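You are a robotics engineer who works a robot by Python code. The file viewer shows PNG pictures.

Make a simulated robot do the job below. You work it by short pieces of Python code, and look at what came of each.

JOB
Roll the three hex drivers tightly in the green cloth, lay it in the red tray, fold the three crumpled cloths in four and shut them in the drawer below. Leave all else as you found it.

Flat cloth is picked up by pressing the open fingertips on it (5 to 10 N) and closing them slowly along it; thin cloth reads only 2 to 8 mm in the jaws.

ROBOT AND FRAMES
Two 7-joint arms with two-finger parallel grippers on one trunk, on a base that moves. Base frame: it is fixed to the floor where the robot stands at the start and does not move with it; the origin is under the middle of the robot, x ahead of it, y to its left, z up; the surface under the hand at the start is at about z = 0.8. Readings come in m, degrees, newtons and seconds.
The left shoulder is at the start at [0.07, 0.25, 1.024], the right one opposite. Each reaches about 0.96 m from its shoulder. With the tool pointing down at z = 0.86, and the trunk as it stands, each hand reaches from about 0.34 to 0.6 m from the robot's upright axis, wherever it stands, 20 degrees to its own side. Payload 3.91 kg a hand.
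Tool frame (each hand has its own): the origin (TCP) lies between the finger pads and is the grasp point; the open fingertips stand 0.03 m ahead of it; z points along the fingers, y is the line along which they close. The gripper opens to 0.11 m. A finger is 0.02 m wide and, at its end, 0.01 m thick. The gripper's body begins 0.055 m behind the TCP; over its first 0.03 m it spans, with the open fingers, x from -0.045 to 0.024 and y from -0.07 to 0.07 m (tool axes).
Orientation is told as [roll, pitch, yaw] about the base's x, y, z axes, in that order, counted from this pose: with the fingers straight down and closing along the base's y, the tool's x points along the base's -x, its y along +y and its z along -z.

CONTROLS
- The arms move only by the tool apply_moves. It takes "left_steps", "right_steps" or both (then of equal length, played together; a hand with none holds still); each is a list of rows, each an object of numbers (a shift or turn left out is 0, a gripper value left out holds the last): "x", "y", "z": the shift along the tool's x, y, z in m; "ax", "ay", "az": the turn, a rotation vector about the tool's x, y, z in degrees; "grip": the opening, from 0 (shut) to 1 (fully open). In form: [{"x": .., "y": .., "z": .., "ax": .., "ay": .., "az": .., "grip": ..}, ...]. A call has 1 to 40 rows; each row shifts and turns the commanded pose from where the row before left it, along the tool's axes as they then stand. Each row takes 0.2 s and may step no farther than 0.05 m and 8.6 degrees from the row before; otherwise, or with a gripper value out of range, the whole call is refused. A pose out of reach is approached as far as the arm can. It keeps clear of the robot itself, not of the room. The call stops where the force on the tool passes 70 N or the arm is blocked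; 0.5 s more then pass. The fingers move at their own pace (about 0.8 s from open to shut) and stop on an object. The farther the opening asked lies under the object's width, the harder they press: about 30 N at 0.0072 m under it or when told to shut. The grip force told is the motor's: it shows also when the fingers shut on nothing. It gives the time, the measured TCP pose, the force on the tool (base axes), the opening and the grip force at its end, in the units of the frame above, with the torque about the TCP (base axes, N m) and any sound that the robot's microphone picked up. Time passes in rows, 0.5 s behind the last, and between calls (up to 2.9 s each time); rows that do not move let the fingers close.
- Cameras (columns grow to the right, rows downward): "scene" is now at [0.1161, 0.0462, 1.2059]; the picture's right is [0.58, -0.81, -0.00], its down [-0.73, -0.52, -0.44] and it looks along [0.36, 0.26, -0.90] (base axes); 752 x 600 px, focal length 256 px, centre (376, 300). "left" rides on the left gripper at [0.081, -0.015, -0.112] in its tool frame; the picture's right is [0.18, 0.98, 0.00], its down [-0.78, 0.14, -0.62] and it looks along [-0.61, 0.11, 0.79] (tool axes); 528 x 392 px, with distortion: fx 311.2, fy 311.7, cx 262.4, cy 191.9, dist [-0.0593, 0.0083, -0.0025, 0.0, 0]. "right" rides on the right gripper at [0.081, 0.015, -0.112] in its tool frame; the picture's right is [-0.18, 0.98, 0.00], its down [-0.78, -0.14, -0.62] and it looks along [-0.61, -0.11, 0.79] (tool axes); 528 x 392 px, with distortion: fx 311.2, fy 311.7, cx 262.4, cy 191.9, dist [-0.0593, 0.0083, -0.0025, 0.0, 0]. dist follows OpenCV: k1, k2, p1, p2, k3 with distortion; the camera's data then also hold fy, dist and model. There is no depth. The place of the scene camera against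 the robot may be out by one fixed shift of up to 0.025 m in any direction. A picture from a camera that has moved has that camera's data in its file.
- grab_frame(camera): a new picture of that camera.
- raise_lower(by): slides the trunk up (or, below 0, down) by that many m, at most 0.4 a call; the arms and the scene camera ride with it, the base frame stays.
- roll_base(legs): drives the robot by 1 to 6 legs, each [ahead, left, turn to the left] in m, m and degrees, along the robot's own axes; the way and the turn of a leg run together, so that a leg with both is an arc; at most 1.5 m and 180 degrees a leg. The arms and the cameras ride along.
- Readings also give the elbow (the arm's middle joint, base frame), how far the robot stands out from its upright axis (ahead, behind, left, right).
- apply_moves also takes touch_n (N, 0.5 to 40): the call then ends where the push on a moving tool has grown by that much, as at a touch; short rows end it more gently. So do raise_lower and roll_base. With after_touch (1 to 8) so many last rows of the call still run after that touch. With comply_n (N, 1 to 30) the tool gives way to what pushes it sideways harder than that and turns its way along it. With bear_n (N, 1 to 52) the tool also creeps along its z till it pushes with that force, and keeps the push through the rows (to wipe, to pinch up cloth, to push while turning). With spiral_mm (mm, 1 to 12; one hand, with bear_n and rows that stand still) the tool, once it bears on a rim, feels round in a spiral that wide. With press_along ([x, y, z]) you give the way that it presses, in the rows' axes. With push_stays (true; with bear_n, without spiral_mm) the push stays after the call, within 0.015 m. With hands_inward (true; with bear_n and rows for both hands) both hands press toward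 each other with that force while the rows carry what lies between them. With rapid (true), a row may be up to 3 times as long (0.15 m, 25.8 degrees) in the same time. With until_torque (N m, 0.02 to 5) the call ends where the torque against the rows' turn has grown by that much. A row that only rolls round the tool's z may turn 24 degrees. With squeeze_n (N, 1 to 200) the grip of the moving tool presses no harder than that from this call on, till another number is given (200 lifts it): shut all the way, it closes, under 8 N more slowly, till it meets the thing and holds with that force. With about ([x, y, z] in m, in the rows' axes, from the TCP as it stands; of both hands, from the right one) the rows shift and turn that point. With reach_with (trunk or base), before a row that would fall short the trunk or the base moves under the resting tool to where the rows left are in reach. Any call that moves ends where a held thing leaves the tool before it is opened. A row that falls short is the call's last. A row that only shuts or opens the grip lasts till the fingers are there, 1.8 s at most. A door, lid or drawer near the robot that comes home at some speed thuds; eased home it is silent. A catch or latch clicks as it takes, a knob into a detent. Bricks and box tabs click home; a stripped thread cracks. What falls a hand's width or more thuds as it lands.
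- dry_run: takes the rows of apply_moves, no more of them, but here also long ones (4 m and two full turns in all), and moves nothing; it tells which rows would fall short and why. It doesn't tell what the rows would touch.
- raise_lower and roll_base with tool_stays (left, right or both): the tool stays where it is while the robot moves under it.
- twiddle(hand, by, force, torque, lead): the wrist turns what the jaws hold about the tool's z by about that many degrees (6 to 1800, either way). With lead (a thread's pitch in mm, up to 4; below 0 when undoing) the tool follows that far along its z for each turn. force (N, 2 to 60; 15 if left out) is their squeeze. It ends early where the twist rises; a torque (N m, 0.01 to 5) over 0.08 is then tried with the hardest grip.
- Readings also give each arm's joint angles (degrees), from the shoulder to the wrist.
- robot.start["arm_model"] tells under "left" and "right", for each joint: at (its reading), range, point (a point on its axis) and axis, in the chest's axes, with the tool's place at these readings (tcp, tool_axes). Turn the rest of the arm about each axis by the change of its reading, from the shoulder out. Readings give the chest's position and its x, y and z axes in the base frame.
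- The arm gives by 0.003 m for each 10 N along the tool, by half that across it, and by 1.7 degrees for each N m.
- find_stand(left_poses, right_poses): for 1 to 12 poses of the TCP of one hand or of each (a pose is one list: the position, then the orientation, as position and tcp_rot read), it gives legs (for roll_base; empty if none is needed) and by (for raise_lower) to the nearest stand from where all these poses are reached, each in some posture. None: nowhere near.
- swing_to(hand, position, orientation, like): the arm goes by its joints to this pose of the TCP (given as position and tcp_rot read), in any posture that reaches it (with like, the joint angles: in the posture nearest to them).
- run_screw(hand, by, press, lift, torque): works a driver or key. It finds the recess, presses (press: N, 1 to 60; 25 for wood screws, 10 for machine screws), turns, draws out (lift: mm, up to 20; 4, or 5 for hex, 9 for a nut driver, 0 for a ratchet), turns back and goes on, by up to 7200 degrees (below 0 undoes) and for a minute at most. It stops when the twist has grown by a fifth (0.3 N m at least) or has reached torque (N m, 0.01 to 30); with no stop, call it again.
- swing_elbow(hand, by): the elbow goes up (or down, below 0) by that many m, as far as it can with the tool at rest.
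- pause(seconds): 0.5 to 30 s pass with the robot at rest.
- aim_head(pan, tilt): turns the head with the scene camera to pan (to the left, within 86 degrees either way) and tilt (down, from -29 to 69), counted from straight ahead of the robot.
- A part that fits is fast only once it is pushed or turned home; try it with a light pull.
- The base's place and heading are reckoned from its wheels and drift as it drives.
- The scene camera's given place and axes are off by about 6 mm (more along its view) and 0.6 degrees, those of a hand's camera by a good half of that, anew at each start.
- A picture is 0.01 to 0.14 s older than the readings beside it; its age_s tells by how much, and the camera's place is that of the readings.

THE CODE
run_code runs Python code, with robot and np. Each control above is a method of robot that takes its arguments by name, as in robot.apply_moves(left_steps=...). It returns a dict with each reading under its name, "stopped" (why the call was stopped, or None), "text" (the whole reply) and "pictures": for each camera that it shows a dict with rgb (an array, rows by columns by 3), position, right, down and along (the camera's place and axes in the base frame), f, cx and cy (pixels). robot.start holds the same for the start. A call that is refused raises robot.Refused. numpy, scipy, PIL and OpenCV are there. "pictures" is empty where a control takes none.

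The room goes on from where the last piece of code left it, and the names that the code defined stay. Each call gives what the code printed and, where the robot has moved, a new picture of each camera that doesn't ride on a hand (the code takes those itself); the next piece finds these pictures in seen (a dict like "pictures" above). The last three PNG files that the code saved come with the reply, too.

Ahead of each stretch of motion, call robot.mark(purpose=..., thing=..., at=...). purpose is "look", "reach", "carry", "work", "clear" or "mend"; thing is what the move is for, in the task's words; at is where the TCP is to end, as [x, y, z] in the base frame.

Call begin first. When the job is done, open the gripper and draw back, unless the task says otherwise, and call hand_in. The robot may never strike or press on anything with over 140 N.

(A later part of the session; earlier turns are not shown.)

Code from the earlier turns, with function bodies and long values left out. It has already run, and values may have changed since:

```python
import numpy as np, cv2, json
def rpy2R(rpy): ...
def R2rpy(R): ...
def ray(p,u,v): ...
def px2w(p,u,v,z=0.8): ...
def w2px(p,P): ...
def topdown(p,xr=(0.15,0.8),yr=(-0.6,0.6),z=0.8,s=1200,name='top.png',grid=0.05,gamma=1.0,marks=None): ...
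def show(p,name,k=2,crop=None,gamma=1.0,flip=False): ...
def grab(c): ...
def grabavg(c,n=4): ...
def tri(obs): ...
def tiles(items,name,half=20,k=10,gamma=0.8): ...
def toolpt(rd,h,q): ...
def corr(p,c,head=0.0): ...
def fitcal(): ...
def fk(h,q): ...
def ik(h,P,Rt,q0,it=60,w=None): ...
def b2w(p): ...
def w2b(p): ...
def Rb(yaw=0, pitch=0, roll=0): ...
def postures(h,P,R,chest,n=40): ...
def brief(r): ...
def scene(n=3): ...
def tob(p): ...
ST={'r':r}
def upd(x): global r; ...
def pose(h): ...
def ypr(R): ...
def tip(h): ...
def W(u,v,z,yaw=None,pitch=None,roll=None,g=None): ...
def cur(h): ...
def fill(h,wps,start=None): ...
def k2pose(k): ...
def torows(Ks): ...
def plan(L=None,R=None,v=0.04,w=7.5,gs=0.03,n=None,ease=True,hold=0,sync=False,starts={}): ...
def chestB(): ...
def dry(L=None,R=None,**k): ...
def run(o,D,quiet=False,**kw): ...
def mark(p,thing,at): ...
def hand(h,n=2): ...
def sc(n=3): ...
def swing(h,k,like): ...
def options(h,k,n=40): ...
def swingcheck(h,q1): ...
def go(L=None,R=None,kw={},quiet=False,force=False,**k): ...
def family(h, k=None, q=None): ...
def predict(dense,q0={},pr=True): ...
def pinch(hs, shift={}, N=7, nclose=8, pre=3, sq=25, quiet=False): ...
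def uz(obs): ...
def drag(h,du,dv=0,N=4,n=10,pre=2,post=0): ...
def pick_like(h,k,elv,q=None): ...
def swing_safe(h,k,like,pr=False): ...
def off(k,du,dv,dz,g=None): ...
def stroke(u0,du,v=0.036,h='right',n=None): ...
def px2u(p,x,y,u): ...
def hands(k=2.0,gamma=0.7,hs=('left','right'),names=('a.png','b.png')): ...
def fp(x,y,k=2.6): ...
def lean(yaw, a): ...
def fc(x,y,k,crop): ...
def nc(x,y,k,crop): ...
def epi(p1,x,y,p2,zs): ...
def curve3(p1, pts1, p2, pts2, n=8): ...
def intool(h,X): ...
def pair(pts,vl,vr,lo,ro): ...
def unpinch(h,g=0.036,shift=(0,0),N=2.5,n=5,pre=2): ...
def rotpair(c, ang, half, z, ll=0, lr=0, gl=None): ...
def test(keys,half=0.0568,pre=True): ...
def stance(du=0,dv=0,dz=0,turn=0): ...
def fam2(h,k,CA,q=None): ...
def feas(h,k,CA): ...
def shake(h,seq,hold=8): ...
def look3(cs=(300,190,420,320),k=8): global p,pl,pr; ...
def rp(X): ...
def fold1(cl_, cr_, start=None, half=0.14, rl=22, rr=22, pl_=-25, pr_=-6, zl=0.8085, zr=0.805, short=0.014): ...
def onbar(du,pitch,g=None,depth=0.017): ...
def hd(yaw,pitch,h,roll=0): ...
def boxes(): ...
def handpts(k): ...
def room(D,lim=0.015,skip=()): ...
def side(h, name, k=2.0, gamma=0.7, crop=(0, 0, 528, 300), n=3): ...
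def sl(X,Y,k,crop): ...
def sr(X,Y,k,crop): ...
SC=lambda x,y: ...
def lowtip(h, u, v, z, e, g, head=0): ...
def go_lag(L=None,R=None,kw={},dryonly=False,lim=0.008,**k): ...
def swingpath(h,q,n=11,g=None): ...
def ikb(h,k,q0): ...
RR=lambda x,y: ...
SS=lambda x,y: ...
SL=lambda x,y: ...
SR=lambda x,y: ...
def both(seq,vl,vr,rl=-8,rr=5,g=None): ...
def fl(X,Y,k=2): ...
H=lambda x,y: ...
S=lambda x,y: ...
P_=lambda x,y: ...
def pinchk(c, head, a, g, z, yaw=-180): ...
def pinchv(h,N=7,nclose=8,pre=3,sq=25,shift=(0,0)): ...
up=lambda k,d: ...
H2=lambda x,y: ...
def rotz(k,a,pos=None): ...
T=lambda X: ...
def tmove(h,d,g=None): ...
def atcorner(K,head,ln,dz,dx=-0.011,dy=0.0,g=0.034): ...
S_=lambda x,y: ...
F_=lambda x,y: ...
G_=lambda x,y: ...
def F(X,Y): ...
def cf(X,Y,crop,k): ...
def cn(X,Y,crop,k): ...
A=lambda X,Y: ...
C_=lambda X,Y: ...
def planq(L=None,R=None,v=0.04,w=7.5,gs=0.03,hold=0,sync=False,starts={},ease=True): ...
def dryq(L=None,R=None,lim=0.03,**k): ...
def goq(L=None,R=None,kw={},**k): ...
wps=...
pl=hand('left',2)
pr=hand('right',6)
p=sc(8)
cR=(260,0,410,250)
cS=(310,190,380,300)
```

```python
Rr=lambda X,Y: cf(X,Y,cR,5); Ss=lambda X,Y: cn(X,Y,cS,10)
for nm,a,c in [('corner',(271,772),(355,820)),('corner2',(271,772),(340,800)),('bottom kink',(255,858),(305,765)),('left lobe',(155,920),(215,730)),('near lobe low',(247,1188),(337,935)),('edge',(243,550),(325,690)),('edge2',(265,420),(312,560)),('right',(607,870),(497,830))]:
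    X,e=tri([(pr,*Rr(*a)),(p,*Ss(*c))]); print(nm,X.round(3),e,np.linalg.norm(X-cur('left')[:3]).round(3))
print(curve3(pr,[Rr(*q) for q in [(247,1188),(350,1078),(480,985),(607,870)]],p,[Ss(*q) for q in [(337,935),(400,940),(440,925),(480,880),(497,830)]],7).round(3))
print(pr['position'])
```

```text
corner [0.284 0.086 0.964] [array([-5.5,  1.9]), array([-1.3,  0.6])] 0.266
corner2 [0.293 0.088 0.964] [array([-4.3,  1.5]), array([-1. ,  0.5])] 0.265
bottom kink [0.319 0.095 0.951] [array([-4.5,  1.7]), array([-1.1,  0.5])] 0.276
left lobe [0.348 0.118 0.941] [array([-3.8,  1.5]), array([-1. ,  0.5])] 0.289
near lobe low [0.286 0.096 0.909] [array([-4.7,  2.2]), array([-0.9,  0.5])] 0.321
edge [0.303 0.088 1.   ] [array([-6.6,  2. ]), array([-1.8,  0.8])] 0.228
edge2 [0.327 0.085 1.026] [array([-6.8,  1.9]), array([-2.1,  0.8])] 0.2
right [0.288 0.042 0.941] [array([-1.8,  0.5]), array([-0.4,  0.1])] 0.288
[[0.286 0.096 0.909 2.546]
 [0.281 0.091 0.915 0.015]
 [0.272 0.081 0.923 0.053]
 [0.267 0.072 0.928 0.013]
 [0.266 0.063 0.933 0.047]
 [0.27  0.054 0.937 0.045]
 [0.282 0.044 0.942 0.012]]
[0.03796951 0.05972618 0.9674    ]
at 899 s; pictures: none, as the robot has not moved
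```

```python
prA=pr; cRA=cR
wp=W(0.255,0.105,1.075,*hd(0,-72,-15),0.028)
mark('reach','second corner of the white cloth',wp[:3])
o_,D=dryq(R=[wp]); goq(R=[wp],v=0.03,hold=1)
pr=hand('right',5); p=sc(6)
cR=(180,0,350,250)
show(pr,'b.png',k=5,gamma=1.0,flip=True,crop=cR); show(p,'c.png',k=8,gamma=1.0,crop=(300,160,390,300))
```

```text
5 rows: every row is in reach
 model right err 0.0 elbow v -0.17 -0.06 zmin 0.99 j6 69 end [-0.21 -0.06  1.  ] [  9.  -8. -49. 103. -55. -69.  52.]
  right {}
t=900.7 stop=None base=[-0.2985, 0.1901, -18.6] chest z=1.3854
 left: P[0.3527 0.0786 1.2452] tip[0.335  0.0655 1.2248] rpy[-8.2 46.6 25.4] F[-0.3  0.2 -0.6] op=0.0018 gf=30.2 el[0.19 0.41 1.38] q[  88   18  -88   54  -45   96 -103]
 right: P[0.227  0.1117 1.0843] tip[0.2545 0.1044 1.0749] rpy[  0.7 -71.8 -15.7] F[ 1.1 -1.3 -0.2] op=0.0285 gf=0.1 el[-0.21 -0.06  1.  ] q[  9  -8 -49 104 -54 -69  52]
  | right joints allow a turn about the tool's z of: [0.0, -320.0]
  | stops so far: 1
at 901 s; pictures: scene, b.png, c.png
```

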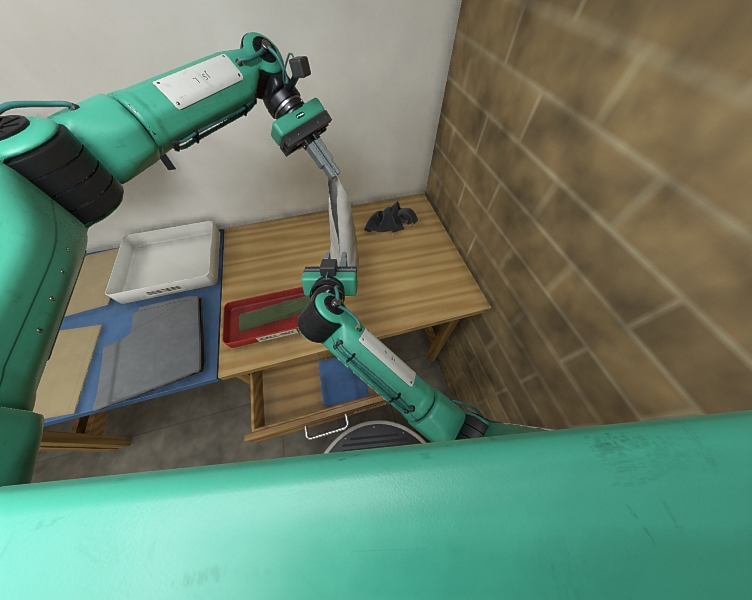

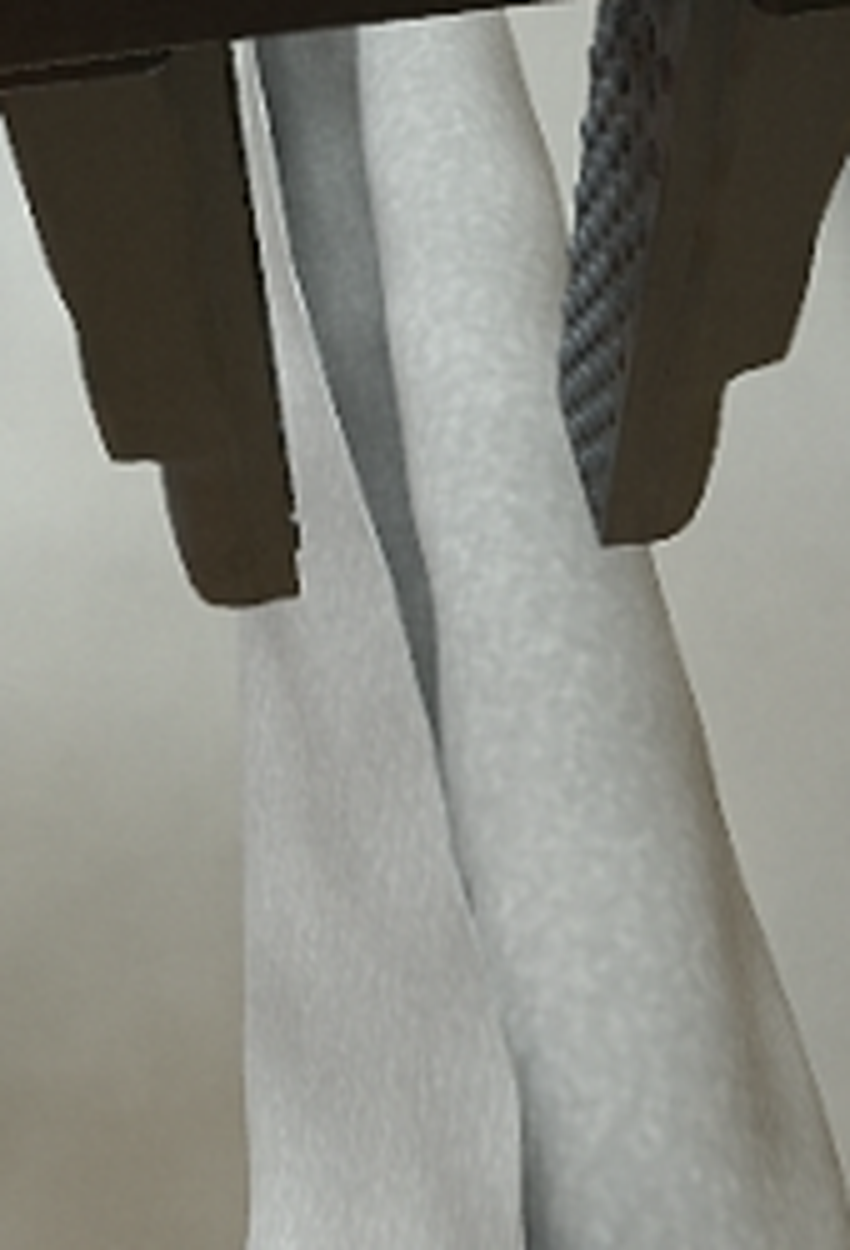

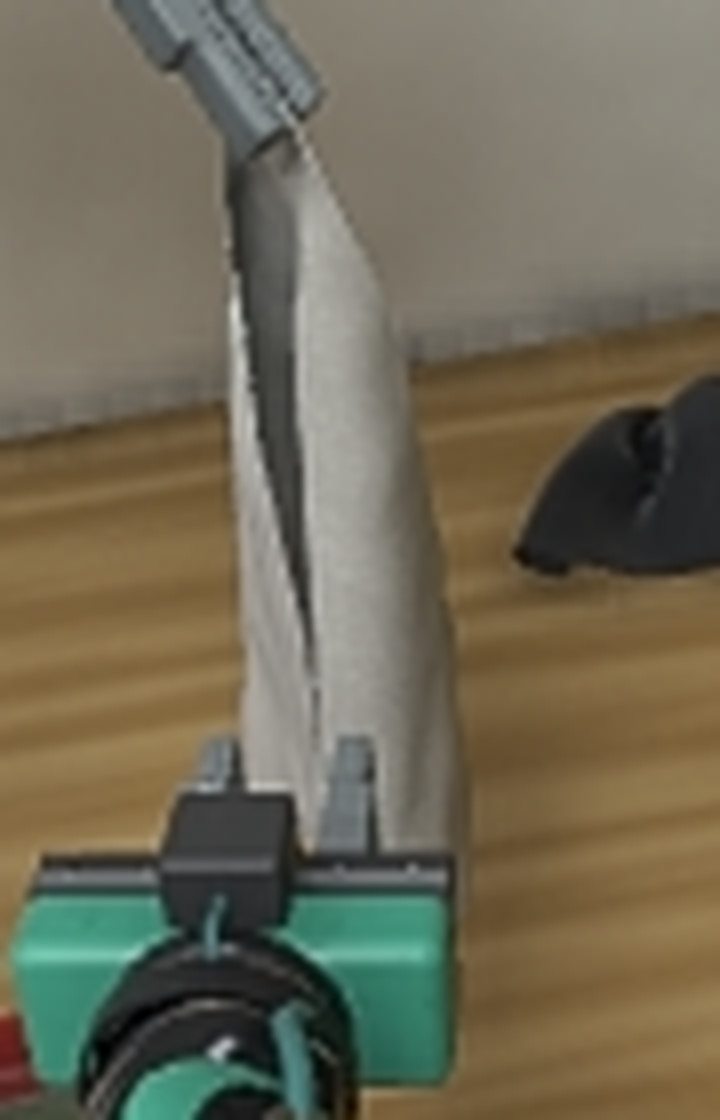

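```python
RA=lambda X,Y: cf(X,Y,cRA,5); RB_=lambda X,Y: cf(X,Y,cR,5)
eB=[RB_(*q) for q in [(252,40),(290,250),(345,430),(392,590),(437,755),(478,925),(515,1070),(525,1250)]]
eA=[RA(*q) for q in [(250,130),(257,250),(265,420),(243,550),(275,680),(271,772)]]
print(curve3(prA,eA,pr,eB,8).round(3))
S2=lambda X,Y: cn(X,Y,(300,160,390,300),8)
eS=[S2(*q) for q in [(228,200),(240,300),(258,430),(290,560),(310,660),(320,760)]]
print(curve3(pr,eB[:6],p,eS,8).round(3))
# rays of edge and fold side, cut at given u
for nm,qs in [('edge',[(252,40),(290,250),(345,430),(392,590),(437,755)]),('fold',[(358,40),(378,250),(402,430),(430,590)])]:
    for q in qs:
        d=ray(pr,*RB_(*q)); o=np.array(pr['position'])
        print(nm,[ (o+d*(u-o[0])/d[0]).round(3).tolist() for u in (0.31,0.33,0.35)])
```

```text
[[ 0.324  0.089  1.08   0.124]
 [ 0.318  0.088  1.06   0.042]
 [ 0.313  0.089  1.041  0.27 ]
 [ 0.308  0.089  1.023  0.097]
 [ 0.301  0.091  1.007  0.227]
 [ 0.303  0.093  0.993  1.007]
 [ 0.32   0.09   0.984 15.39 ]
 [ 0.327  0.09   0.975 31.855]]
[[0.36  0.085 1.191 1.642]
 [0.37  0.083 1.169 0.023]
 [0.354 0.086 1.136 0.032]
 [0.341 0.086 1.109 0.047]
 [0.337 0.085 1.086 0.031]
 [0.33  0.085 1.066 0.057]
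 [0.326 0.085 1.047 0.019]
 [0.318 0.086 1.029 0.047]]
edge [[0.31, 0.101, 1.163], [0.33, 0.095, 1.174], [0.35, 0.089, 1.186]]
edge [[0.31, 0.1, 1.127], [0.33, 0.094, 1.135], [0.35, 0.088, 1.143]]
edge [[0.31, 0.096, 1.099], [0.33, 0.09, 1.104], [0.35, 0.083, 1.11]]
edge [[0.31, 0.093, 1.075], [0.33, 0.086, 1.078], [0.35, 0.08, 1.081]]
edge [[0.31, 0.09, 1.052], [0.33, 0.084, 1.053], [0.35, 0.077, 1.054]]
fold [[0.31, 0.083, 1.163], [0.33, 0.076, 1.174], [0.35, 0.068, 1.186]]
fold [[0.31, 0.086, 1.126], [0.33, 0.079, 1.134], [0.35, 0.072, 1.143]]
fold [[0.31, 0.087, 1.098], [0.33, 0.08, 1.103], [0.35, 0.073, 1.109]]
fold [[0.31, 0.087, 1.074], [0.33, 0.08, 1.078], [0.35, 0.073, 1.081]]
at 901 s; pictures: none, as the robot has not moved
```

```python
Rw=[W(0.305,0.111,1.13,*hd(0,-76,-18),0.028),W(0.357,0.0945,1.122,*hd(0,-76,-18)),W(0.347,0.096,1.08,*hd(0,-73,-14)),W(0.334,0.098,1.035,*hd(0,-71,-8)),W(0.316,0.099,0.985,*hd(0,-70,-2))]
o_,D=dryq(R=Rw,v=0.014)
mark('reach','second corner of the white cloth',Rw[-1][:3])
goq(R=Rw,v=0.014,hold=2)
pr=hand('right',4); p=sc(5)
cR=(160,0,370,250)
show(pr,'b.png',k=4,gamma=1.0,flip=True,crop=cR); show(p,'c.png',k=8,gamma=1.0,crop=(300,160,390,300))
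```

```text
21 rows: every row is in reach
 model right err 0.0002 elbow v -0.11 -0.03 zmin 1.0 j6 71 end [-0.19 -0.11  1.  ] [ 14.  -2. -45.  91. -41. -50.  53.]
  right {}
t=906.0 stop=None base=[-0.2985, 0.1901, -18.6] chest z=1.3853
 left: P[0.3526 0.0781 1.2452] tip[0.3349 0.065  1.2248] rpy[-8.2 46.6 25.4] F[-0.4  0.  -0.6] op=0.0018 gf=30.4 el[0.19 0.41 1.38] q[  88   18  -88   54  -45   95 -102]
 right: P[0.2886 0.1007 0.9962] tip[0.3168 0.0997 0.986 ] rpy[ -0.1 -70.2  -1.9] F[ 1.  -1.6 -1. ] op=0.0285 gf=0.0 el[-0.16 -0.14  1.01] q[ 19   3 -53  92 -39 -55  60]
  | right joints allow a turn about the tool's z of: [60.0, -310.0]
  | stops so far: 1
at 906 s; pictures: scene, b.png, c.png
```

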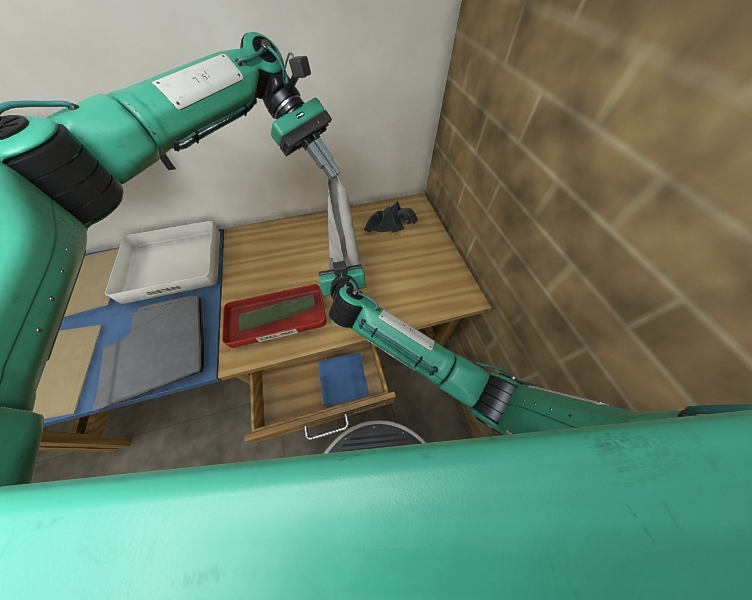

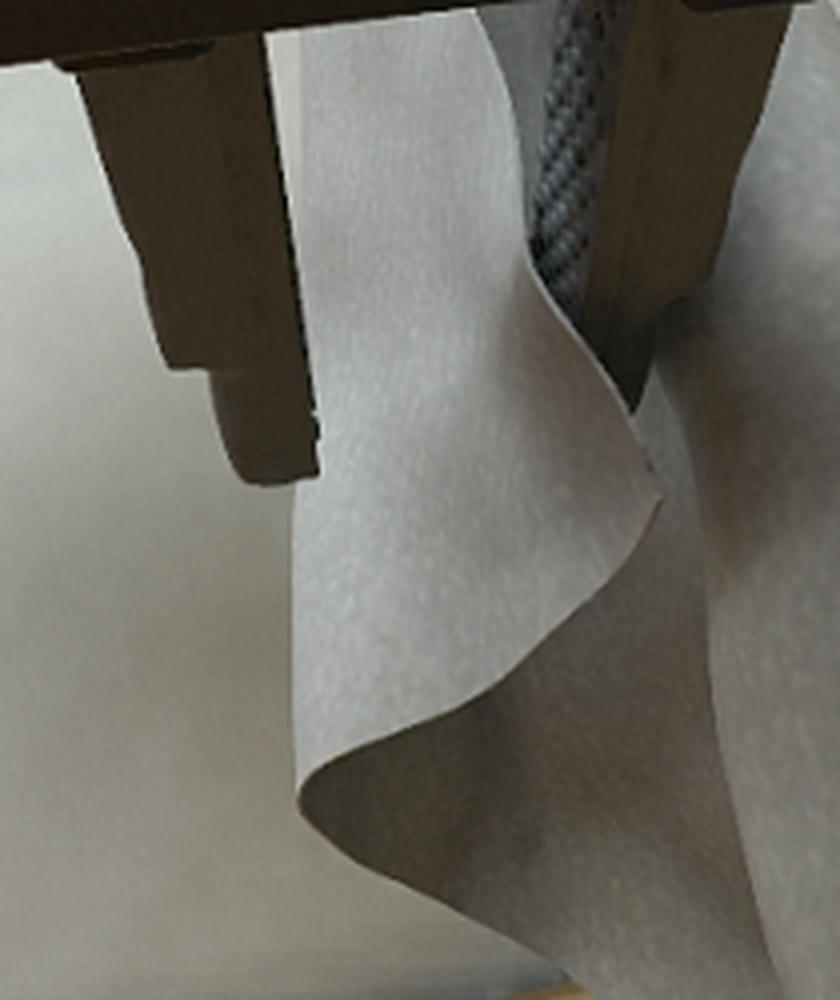

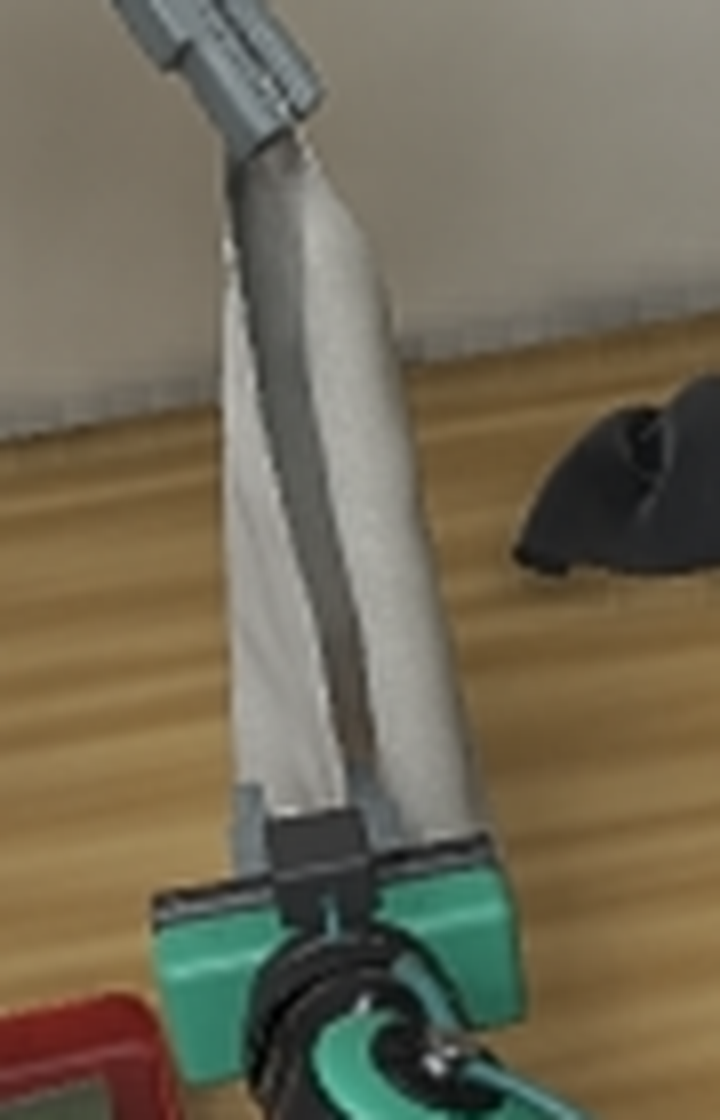

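```python
P,R=pose('right'); o=np.array(pr['position'])
def onplane(q,y):
    d=ray(pr,*cf(*q,cR,4)); a=R.T@(o-P); b=R.T@d; t=(y-a[1])/b[1]; return (a+t*b-[0,0,0.03]).round(4),(o+t*d).round(3)
for q in [(477,10),(515,120),(530,260),(585,340),(635,415),(660,497),(600,590),(490,685)]:
    print(q,[onplane(q,y) for y in (-0.013,-0.018,-0.023)])
```

```text
(477, 10) [(array([-0.0385, -0.013 , -0.032 ]), array([0.299, 0.087, 1.033])), (array([-0.0598, -0.018 , -0.0123]), array([0.325, 0.081, 1.046])), (array([-0.0811, -0.023 ,  0.0074]), array([0.35 , 0.076, 1.06 ]))]
(515, 120) [(array([-0.0163, -0.013 , -0.0341]), array([0.29 , 0.088, 1.013])), (array([-0.0337, -0.018 , -0.0148]), array([0.314, 0.082, 1.023])), (array([-0.0511, -0.023 ,  0.0045]), array([0.338, 0.076, 1.033]))]
(530, 260) [(array([-0.0049, -0.013 , -0.0212]), array([0.298, 0.087, 0.998])), (array([-0.0203, -0.018 ,  0.0004]), array([0.323, 0.081, 1.005])), (array([-0.0356, -0.023 ,  0.0219]), array([0.349, 0.076, 1.012]))]
(585, 340) [(array([ 0.0161, -0.013 , -0.0352]), array([0.278, 0.088, 0.983])), (array([ 0.0044, -0.018 , -0.0161]), array([0.3  , 0.082, 0.987])), (array([-0.0072, -0.023 ,  0.003 ]), array([0.321, 0.077, 0.992]))]
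(635, 415) [(array([ 0.0304, -0.013 , -0.0444]), array([0.264, 0.089, 0.973])), (array([ 0.0212, -0.018 , -0.027 ]), array([0.284, 0.083, 0.975])), (array([ 0.0121, -0.023 , -0.0095]), array([0.303, 0.077, 0.978]))]
(660, 497) [(array([ 0.0384, -0.013 , -0.0441]), array([0.262, 0.089, 0.965])), (array([ 0.0307, -0.018 , -0.0266]), array([0.281, 0.083, 0.966])), (array([ 0.0229, -0.023 , -0.0091]), array([0.3  , 0.077, 0.968]))]
(600, 590) [(array([ 0.0328, -0.013 , -0.0096]), array([0.296, 0.087, 0.958])), (array([ 0.0241, -0.018 ,  0.014 ]), array([0.321, 0.082, 0.959])), (array([ 0.0154, -0.023 ,  0.0376]), array([0.346, 0.076, 0.959]))]
(490, 685) [(array([-0.0009, -0.013 ,  0.1261]), array([0.435, 0.083, 0.944])), (array([-0.0155, -0.018 ,  0.1737]), array([0.485, 0.076, 0.942])), (array([-0.0302, -0.023 ,  0.2213]), array([0.534, 0.069, 0.939]))]
at 906 s; pictures: none, as the robot has not moved
```

```python
a=tmove('right',(0.004,-0.008,-0.002)); b=tmove('right',(0.0155,-0.009,-0.005))
a[3:6]=hd(0,-70,3); b[3:6]=hd(0,-70,6)
goq(R=[a,b],v=0.008,hold=1)
pr=hand('right',4); show(pr,'b.png',k=4,gamma=1.0,flip=True,crop=cR)
```

```text
t=907.3 stop=None base=[-0.2985, 0.1901, -18.6] chest z=1.3852
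 left: P[0.3527 0.0779 1.2452] tip[0.335  0.0648 1.2248] rpy[-8.2 46.6 25.4] F[-0.2 -0.2 -0.5] op=0.0018 gf=29.7 el[0.19 0.41 1.38] q[  88   18  -88   54  -45   95 -102]
 right: P[0.2783 0.088  0.9842] tip[0.3063 0.0908 0.9739] rpy[ -0.5 -69.9   6.3] F[ 0.8 -1.5 -0.5] op=0.0285 gf=0.1 el[-0.17 -0.18  1.01] q[ 19   9 -54  95 -32 -48  57]
  | right joints allow a turn about the tool's z of: [70.0, -310.0]
  | stops so far: 1
at 908 s; pictures: scene, b.png
```

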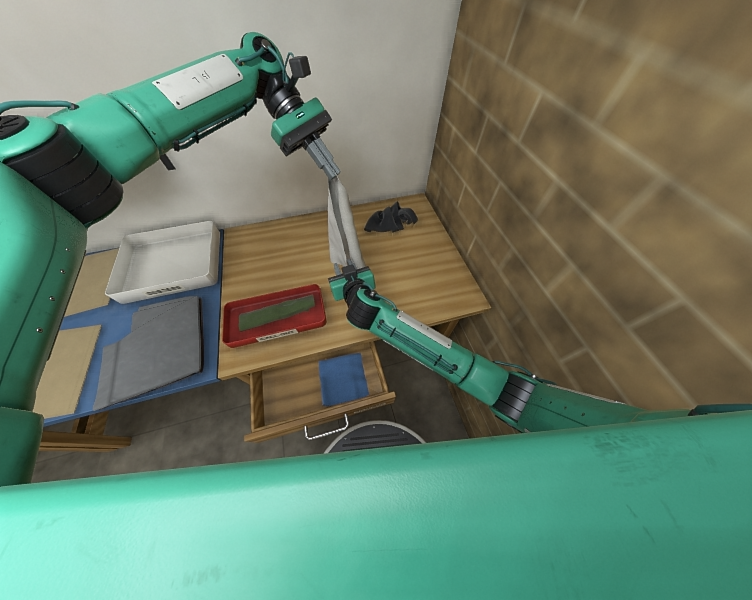

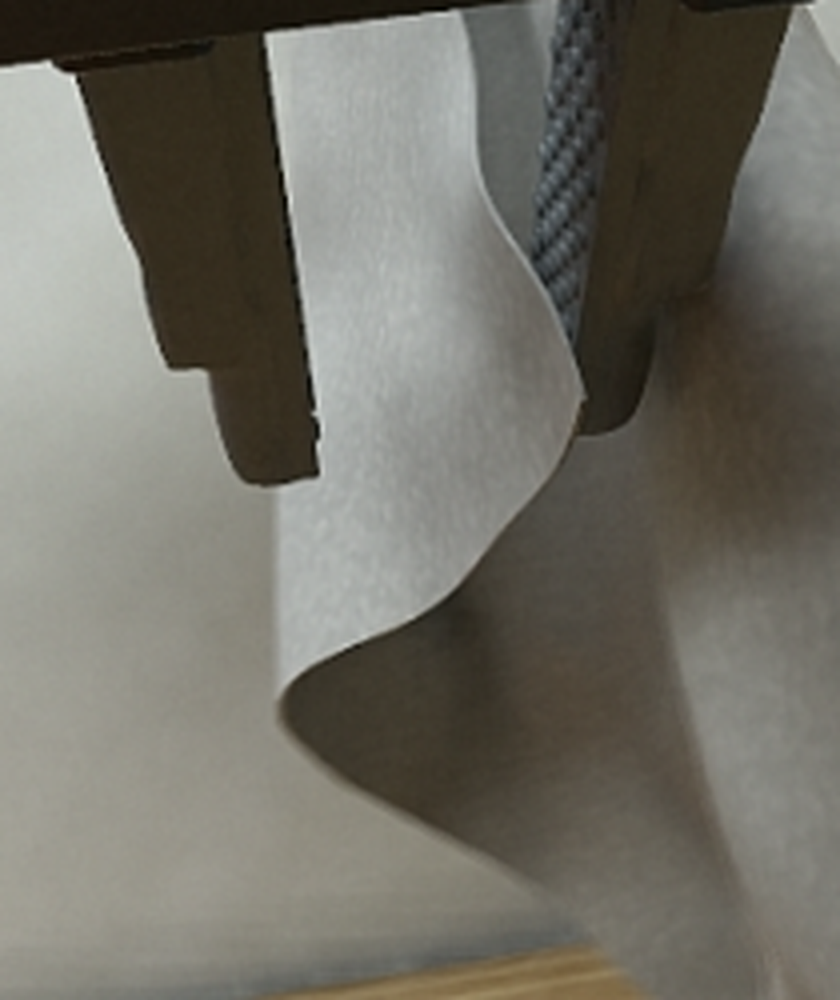

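```python
P,R=pose('right'); o=np.array(pr['position'])
for q in [(483,180),(535,265),(570,345),(584,398),(550,485),(450,598)]:
    print(q,[onplane(q,y) for y in (-0.011,-0.0135,-0.016)])
```

```text
(483, 180) [(array([-0.0236, -0.011 , -0.0148]), array([0.302, 0.079, 1.001])), (array([-0.0334, -0.0135, -0.0029]), array([0.316, 0.078, 1.006])), (array([-0.0432, -0.016 ,  0.009 ]), array([0.331, 0.077, 1.011]))]
(535, 265) [(array([ 0.0023, -0.011 , -0.03  ]), array([0.279, 0.077, 0.982])), (array([-0.0051, -0.0135, -0.0195]), array([0.291, 0.076, 0.985])), (array([-0.0125, -0.016 , -0.009 ]), array([0.304, 0.075, 0.989]))]
(570, 345) [(array([ 0.0164, -0.011 , -0.035 ]), array([0.269, 0.076, 0.971])), (array([ 0.0103, -0.0135, -0.025 ]), array([0.281, 0.075, 0.973])), (array([ 0.0042, -0.016 , -0.0149]), array([0.293, 0.073, 0.975]))]
(584, 398) [(array([ 0.0223, -0.011 , -0.0343]), array([0.268, 0.076, 0.965])), (array([ 0.0168, -0.0135, -0.0242]), array([0.279, 0.074, 0.967])), (array([ 0.0112, -0.016 , -0.0141]), array([0.291, 0.073, 0.968]))]
(550, 485) [(array([ 0.0175, -0.011 , -0.0056]), array([0.296, 0.079, 0.959])), (array([ 0.0115, -0.0135,  0.0071]), array([0.31 , 0.078, 0.961])), (array([ 0.0055, -0.016 ,  0.0199]), array([0.325, 0.077, 0.962]))]
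(450, 598) [(array([-0.0332, -0.011 ,  0.1566]), array([0.465, 0.096, 0.951])), (array([-0.0439, -0.0135,  0.1844]), array([0.495, 0.096, 0.952])), (array([-0.0546, -0.016 ,  0.2123]), array([0.525, 0.097, 0.952]))]
at 908 s; pictures: none, as the robot has not moved
```

```python
goq(R=[tmove('right',(0.002,-0.002,-0.001),0.0)],gs=0.009,hold=3,kw=dict(squeeze_n=200))
pr=hand('right',3); show(pr,'b.png',k=4,gamma=1.0,flip=True,crop=cR)
Lw=[W(0.345,0.075,1.215,*hd(-185,-55,-115)),W(0.355,0.085,1.20,*hd(-180,-72,-85)),W(0.365,0.09,1.18,*hd(-180,-74,-55)),W(0.38,0.095,1.14,*hd(-180,-52,-22)),W(0.39,0.10,1.105,-180,-28,0)]
Rw=[W(0.27,0.09,0.975,*hd(0,-68,4)),W(0.235,0.095,0.985,*hd(0,-63,0)),W(0.20,0.10,1.005,0,-56,0),W(0.16,0.103,1.05,0,-46,0),W(0.138,0.105,1.105,0,-36,0)]
o_,D=dryq(Lw,Rw,sync=True,w=7.5)
print(np.linalg.norm(D['left'][:,:3]-D['right'][:,:3],axis=1).round(3))
C,A_=chestB(); q=np.array(ST['r']['left_joint angles'])
for k in D['left'][::3]:
    P,R=k2pose(k); q,e=ik('left',A_.T@(P-C),A_.T@R,q); print('   ',q.round(),(C+A_@fk('left',q)[2][3]).round(2))
```

```text
t=910.5 stop=None base=[-0.2985, 0.1901, -18.6] chest z=1.385
 left: P[0.3527 0.0778 1.2451] tip[0.3351 0.0647 1.2247] rpy[-8.2 46.6 25.4] F[-0.1  0.1 -0.5] op=0.0018 gf=30.2 el[0.19 0.41 1.38] q[  89   18  -88   54  -45   95 -102]
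 right: P[0.2773 0.0852 0.9819] tip[0.3053 0.0881 0.9715] rpy[  1.  -69.8   4.8] F[ 1.  -1.7 -0.8] op=0.0018 gf=30.2 el[-0.17 -0.19  1.01] q[ 19   9 -54  95 -32 -48  58]
  | right joints allow a turn about the tool's z of: [80.0, -310.0]
  | stops so far: 1
25 rows: every row is in reach
 model left err 0.0001 elbow v 0.34 0.61 zmin 1.3 j6 96 end [0.15 0.34 1.55] [ 117.    6. -145.   90.   88.  -40.  -85.]
 model right err 0.0002 elbow v -0.19 -0.09 zmin 1.0 j6 112 end [-0.15 -0.09  1.01] [  18.   -5.  -50.  125.  -13. -112.   33.]
  shelf distance 0.264
  left {}
  right {}
  hands apart 0.101 17
[0.256 0.256 0.255 0.254 0.253 0.252 0.251 0.25  0.249 0.248 0.247 0.245
 0.244 0.243 0.241 0.24  0.238 0.237 0.237 0.237 0.238 0.24  0.242 0.246
 0.25  0.252]
    [  88.   18.  -88.   53.  -45.   96. -103.] [0.19 0.41 1.37]
    [ 86.  26. -87.  63. -43.  83. -90.] [0.18 0.46 1.36]
    [ 83.  35. -86.  76. -42.  63. -78.] [0.16 0.53 1.34]
    [ 76.  43. -83.  88. -40.  40. -71.] [0.13 0.58 1.31]
    [ 76.  48. -91. 100. -45.  10. -58.] [0.11 0.61 1.32]
    [ 104.   38. -131.  109.  -27.  -29.  -50.] [0.15 0.55 1.45]
    [ 114.   22. -141.  110.    9.  -42.  -54.] [0.16 0.45 1.52]
    [ 119.   10. -146.  103.   43.  -40.  -58.] [0.15 0.37 1.56]
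    [ 118.    5. -146.   92.   83.  -38.  -81.] [0.15 0.34 1.56]
at 911 s; pictures: scene, b.png
```

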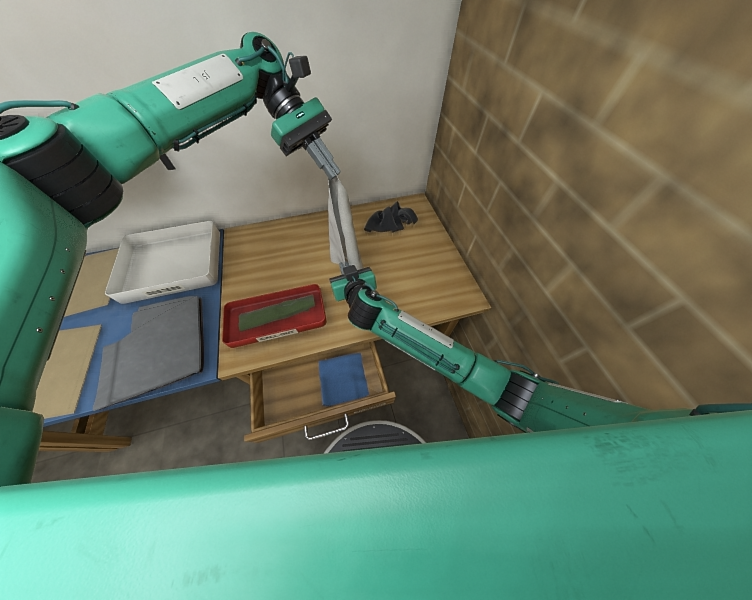

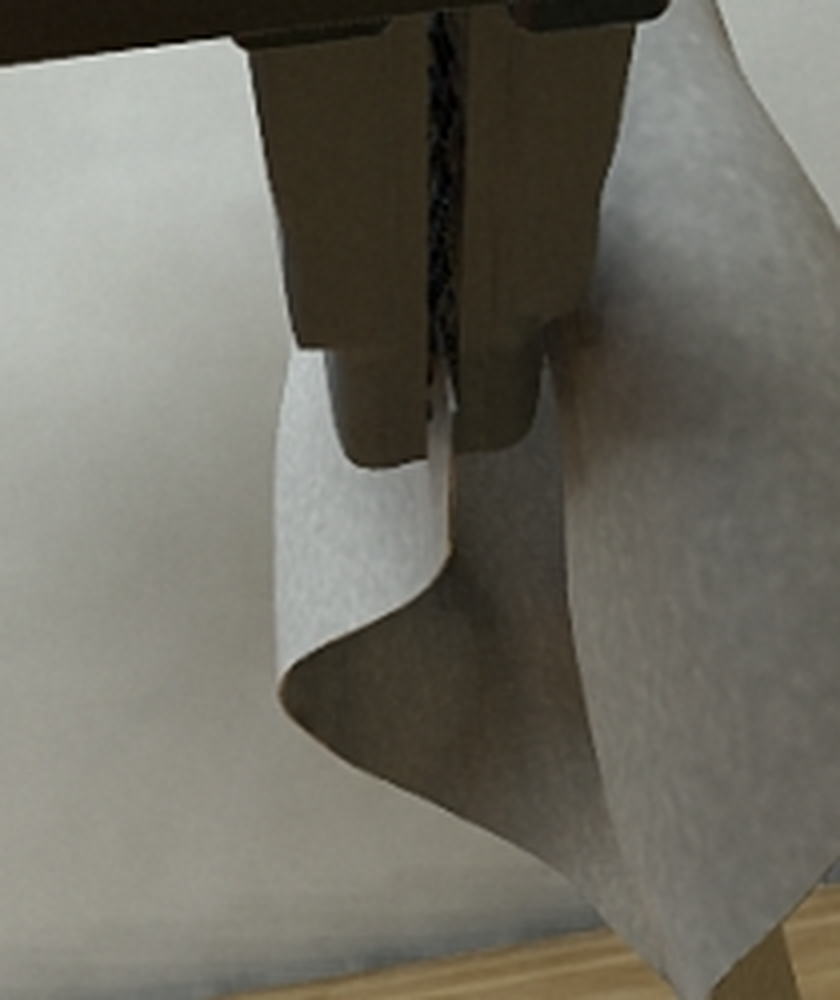

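```python
mark('work','white cloth',[0.39,0.10,1.105])
goq(Lw,Rw,sync=True,w=7.5,hold=2)
pl=hand('left',2); pr=hand('right',2); p=sc(3)
show(pl,'a.png',k=2,gamma=1.0,flip=True); show(pr,'b.png',k=2,gamma=0.8,flip=True)
```

```text
t=916.6 stop=None base=[-0.2985, 0.1901, -18.6] chest z=1.3848
 left: P[0.376  0.1012 1.1309] tip[0.3901 0.1011 1.1044] rpy[   0.4   28.  -179.6] F[-0.1 -0.5  0. ] op=0.0018 gf=29.9 el[0.18 0.42 1.46] q[ 103   19 -121   91   72  -60  -89]
 right: P[0.1198 0.1057 1.1283] tip[0.1374 0.1056 1.1041] rpy[ -0.6 -36.1   0.8] F[ 1.3 -0.8 -0.7] op=0.0018 gf=30.0 el[-0.16 -0.09  1.01] q[  18   -5  -50  126  -14 -113   33]
  | left joints allow a turn about the tool's z of: [80.0, -330.0]
  | right joints allow a turn about the tool's z of: [10.0, -320.0]
  | stops so far: 1
at 918 s; pictures: scene, a.png, b.png
```

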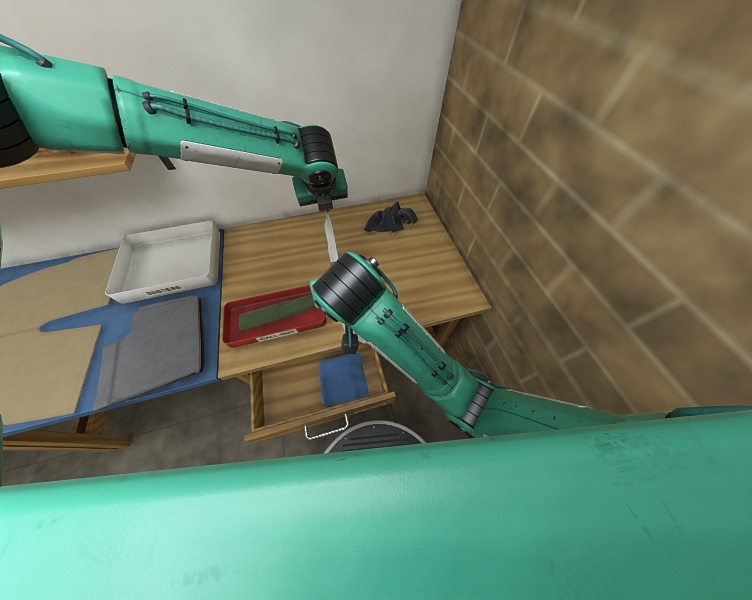

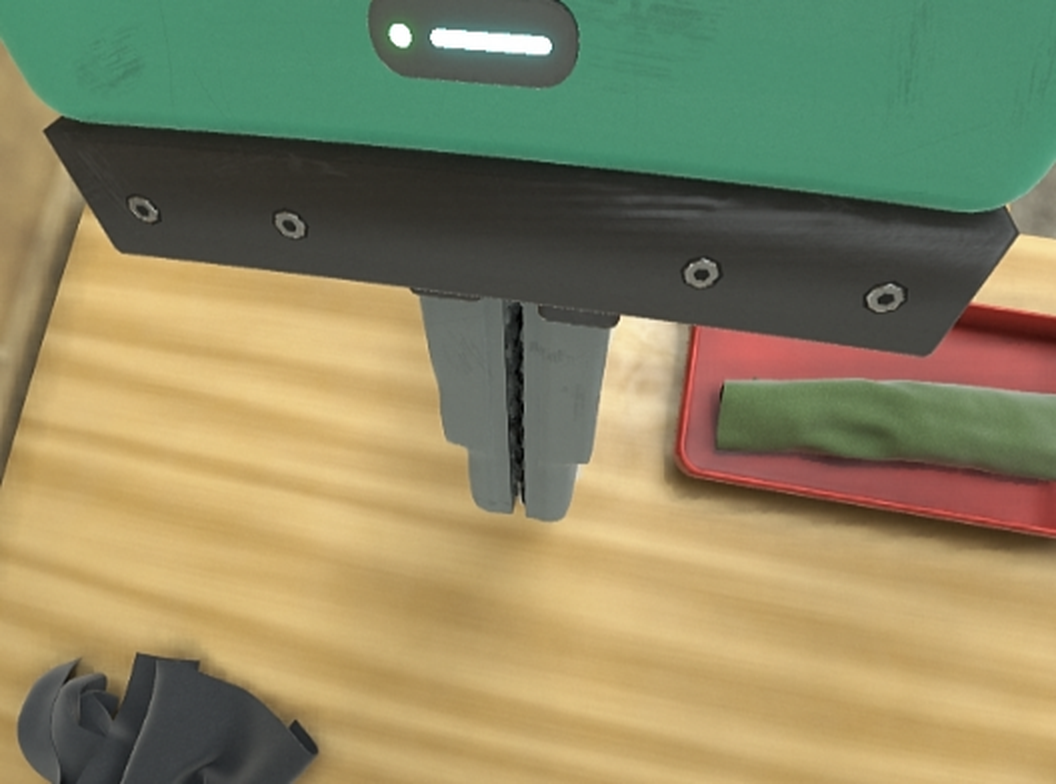

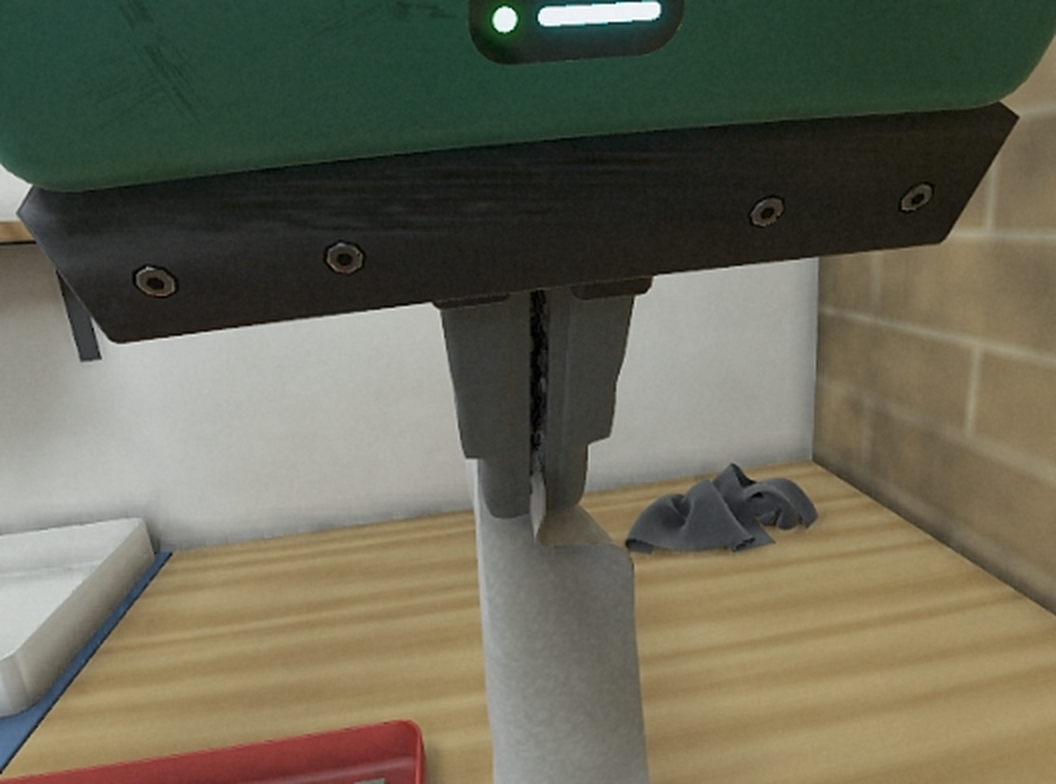

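```python
import linecache,re
ks=sorted([k for k in linecache.cache if k.startswith('code')],key=lambda s:int(s[4:]))
print(len(ks))
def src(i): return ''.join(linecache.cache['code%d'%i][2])
hits=[int(k[4:]) for k in ks if '1.083' in ''.join(linecache.cache[k][2]) or 'fold1(' in ''.join(linecache.cache[k][2])]
print(hits)
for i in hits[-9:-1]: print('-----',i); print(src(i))
```

```text
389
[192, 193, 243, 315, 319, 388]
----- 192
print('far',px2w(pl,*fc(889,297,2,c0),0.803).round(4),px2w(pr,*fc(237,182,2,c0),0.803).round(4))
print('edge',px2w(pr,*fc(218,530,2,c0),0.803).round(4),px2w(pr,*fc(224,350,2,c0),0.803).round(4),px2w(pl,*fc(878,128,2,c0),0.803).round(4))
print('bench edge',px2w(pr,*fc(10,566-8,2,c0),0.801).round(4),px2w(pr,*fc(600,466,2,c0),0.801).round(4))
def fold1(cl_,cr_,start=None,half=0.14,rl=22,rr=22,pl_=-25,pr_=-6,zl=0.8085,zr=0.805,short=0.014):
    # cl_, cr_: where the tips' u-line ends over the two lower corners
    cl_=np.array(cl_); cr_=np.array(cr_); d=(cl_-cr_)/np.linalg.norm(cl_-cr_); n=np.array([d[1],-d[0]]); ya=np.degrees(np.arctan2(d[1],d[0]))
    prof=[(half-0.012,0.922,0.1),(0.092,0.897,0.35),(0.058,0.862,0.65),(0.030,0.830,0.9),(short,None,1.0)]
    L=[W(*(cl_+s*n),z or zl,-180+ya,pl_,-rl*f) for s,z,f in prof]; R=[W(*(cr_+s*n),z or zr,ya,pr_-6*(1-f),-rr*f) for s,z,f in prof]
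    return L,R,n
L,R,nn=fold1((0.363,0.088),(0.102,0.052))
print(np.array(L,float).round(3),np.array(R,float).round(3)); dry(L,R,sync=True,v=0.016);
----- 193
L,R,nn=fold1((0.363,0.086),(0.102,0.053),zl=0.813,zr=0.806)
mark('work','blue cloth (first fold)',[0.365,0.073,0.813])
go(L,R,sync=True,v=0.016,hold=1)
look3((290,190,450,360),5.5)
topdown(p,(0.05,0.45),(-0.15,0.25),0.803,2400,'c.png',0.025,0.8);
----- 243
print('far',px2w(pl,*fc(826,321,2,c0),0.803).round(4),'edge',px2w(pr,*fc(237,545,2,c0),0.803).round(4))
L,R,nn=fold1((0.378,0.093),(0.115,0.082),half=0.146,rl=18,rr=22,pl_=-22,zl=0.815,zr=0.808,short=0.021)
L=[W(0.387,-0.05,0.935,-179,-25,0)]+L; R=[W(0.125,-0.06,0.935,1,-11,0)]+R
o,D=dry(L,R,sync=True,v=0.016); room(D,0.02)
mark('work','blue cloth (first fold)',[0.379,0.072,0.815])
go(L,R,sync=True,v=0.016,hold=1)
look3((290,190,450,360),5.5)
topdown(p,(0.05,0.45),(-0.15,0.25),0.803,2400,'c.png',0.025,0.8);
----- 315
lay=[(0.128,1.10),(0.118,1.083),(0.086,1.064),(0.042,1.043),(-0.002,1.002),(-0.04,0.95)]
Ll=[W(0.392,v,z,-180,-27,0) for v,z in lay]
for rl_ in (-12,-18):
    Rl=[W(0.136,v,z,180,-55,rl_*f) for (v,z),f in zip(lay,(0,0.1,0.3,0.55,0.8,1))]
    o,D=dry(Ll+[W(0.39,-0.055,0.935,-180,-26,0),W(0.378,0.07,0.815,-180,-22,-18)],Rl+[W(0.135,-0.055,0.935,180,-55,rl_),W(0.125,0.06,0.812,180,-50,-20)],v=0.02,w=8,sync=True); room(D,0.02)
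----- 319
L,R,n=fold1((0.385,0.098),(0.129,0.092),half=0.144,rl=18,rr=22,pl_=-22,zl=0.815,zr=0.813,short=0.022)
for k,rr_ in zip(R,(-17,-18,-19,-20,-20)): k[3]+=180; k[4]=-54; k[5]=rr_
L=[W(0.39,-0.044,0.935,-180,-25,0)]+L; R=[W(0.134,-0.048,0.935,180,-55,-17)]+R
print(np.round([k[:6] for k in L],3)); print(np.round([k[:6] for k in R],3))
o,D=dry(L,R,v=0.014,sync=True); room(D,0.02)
at 918 s; pictures: none, as the robot has not moved
```

```python
def chain(steps,lim=0.02,**k):
    st={}; q={}
    for nm,L,R in steps:
        o,D=planq(L,R,starts=st,**k); print('==',nm,len(list(o.values())[0]))
        res=predict(D,q); room(D,lim)
        for h in D: st[h]=D[h][-1]; q[h]=res[h]
lay=[(0.128,1.10),(0.118,1.083),(0.086,1.064),(0.042,1.043),(-0.002,1.002),(-0.04,0.95)]
Ll=[W(0.392,v,z,-180,-27,0) for v,z in lay]
for rp,rr_ in [([-36,-35,-32,-29,-25,-20],-10),([-36,-35,-31,-26,-19,-12],0)]:
    Rl=[W(0.134,v,z,0,pp,rr_*f) for (v,z),pp,f in zip(lay,rp,(0,0.1,0.3,0.55,0.8,1))]
    L,R,n=fold1((0.385,0.098),(0.125,0.092),half=0.144,rl=18,rr=22,pl_=-22,zl=0.815,zr=0.808,short=0.022)
    L=[W(0.39,-0.044,0.935,-180,-25,0)]+L; R=[W(0.13,-0.048,0.935,0,rp[-1]+2,rr_)]+R
    R2=[W(0.11,0.095,0.845,12,-14,-15,0.035),W(0.06,0.04,0.87,40,-35,-8,0.05),W(0.055,-0.01,0.85,75,-55,-2,0.05),W(0.062,-0.026,0.825,*hd(90,-63,3),0.054)]
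    L2=[W(0.38,0.105,0.86,-180,-22,-10,0.03),W(0.31,0.125,0.90,-160,-30,-8,0.035),W(0.18,0.145,0.92,-118,-42,-8,0.045),W(0.09,0.115,0.875,-97,-55,-8,0.05),W(0.065,0.10,0.835,*hd(-90,-60,-8),0.05)]
    chain([('lay',Ll,Rl),('fold',L,R),('toscoop',L2,R2)],v=0.02)
    o,D=planq(Ll+L,Rl+R,v=0.022,sync=True); print(robot.dry_run(**o)['text'])
```

```text
== lay 15
 model left err 0.0001 elbow v 0.26 0.44 zmin 1.33 j6 60 end [0.17 0.26 1.33] [  83.   -5. -122.   58.   71.  -55.  -91.]
 model right err 0.0001 elbow v -0.19 -0.08 zmin 1.0 j6 112 end [-0.22 -0.19  1.  ] [  11.   10.  -38.  116.   -4. -106.   29.]
  shelf distance 0.383
  left {}
  right {}
  hands apart 0.12 15
== fold 14
 model left err 0.0001 elbow v 0.25 0.39 zmin 1.25 j6 55 end [0.17 0.39 1.25] [  72.   14. -123.   62.   64.  -25.  -96.]
 model right err 0.0002 elbow v -0.19 -0.09 zmin 1.0 j6 107 end [-0.18 -0.09  1.  ] [  15.   -5.  -51.   81.  -13. -104.   37.]
  shelf distance 0.358
  left {'body/tray': (0.0177, 14), 'fingers/bench': (0.0077, 14)}
  right {'fingers/bench': (0.0046, 14)}
  hands apart 0.103 14
== toscoop 24
 model left err 0.0002 elbow v 0.39 0.51 zmin 1.07 j6 98 end [0.03 0.44 1.07] [  37.   17. -115.  103.  -27.  -98.   26.]
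 model right err 0.0001 elbow v -0.36 -0.09 zmin 0.99 j6 104 end [-0.25 -0.36  1.07] [ 16.  38. -87. 106. -51. -62.   9.]
 GUARD ['right elbow at wall']
  shelf distance 0.342
  left {'body/tray': (0.0177, 0), 'fingers/bench': (0.0077, 0)}
  right {'fingers/bench': (0.0046, 0)}
  hands apart 0.045 24
every row is in reach
== lay 15
 model left err 0.0001 elbow v 0.26 0.44 zmin 1.33 j6 60 end [0.17 0.26 1.33] [  83.   -5. -122.   58.   71.  -55.  -91.]
 model right err 0.0002 elbow v -0.18 -0.08 zmin 1.0 j6 112 end [-0.21 -0.18  1.  ] [  11.    8.  -30.  114.    9. -109.   23.]
  shelf distance 0.383
  left {}
  right {}
  hands apart 0.098 15
== fold 12
 model left err 0.0002 elbow v 0.25 0.39 zmin 1.25 j6 55 end [0.17 0.39 1.25] [  72.   14. -123.   62.   64.  -25.  -96.]
 model right err 0.0001 elbow v -0.18 -0.08 zmin 1.0 j6 109 end [-0.18 -0.08  1.  ] [  14.   -6.  -50.   81.  -14. -103.   36.]
  shelf distance 0.358
  left {'body/tray': (0.0177, 12), 'fingers/bench': (0.0077, 12)}
  right {'fingers/bench': (0.0046, 12)}
  hands apart 0.098 1
== toscoop 24
 model left err 0.0002 elbow v 0.39 0.51 zmin 1.07 j6 98 end [0.03 0.44 1.07] [  37.   17. -115.  103.  -27.  -98.   26.]
 model right err 0.0001 elbow v -0.36 -0.08 zmin 0.99 j6 103 end [-0.26 -0.36  1.07] [ 14.  38. -85. 106. -51. -61.   8.]
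 GUARD ['right elbow at wall']
  shelf distance 0.342
  left {'body/tray': (0.0177, 0), 'fingers/bench': (0.0077, 0)}
  right {'fingers/bench': (0.0046, 0)}
  hands apart 0.045 24
every row is in reach
at 919 s; pictures: scene
```

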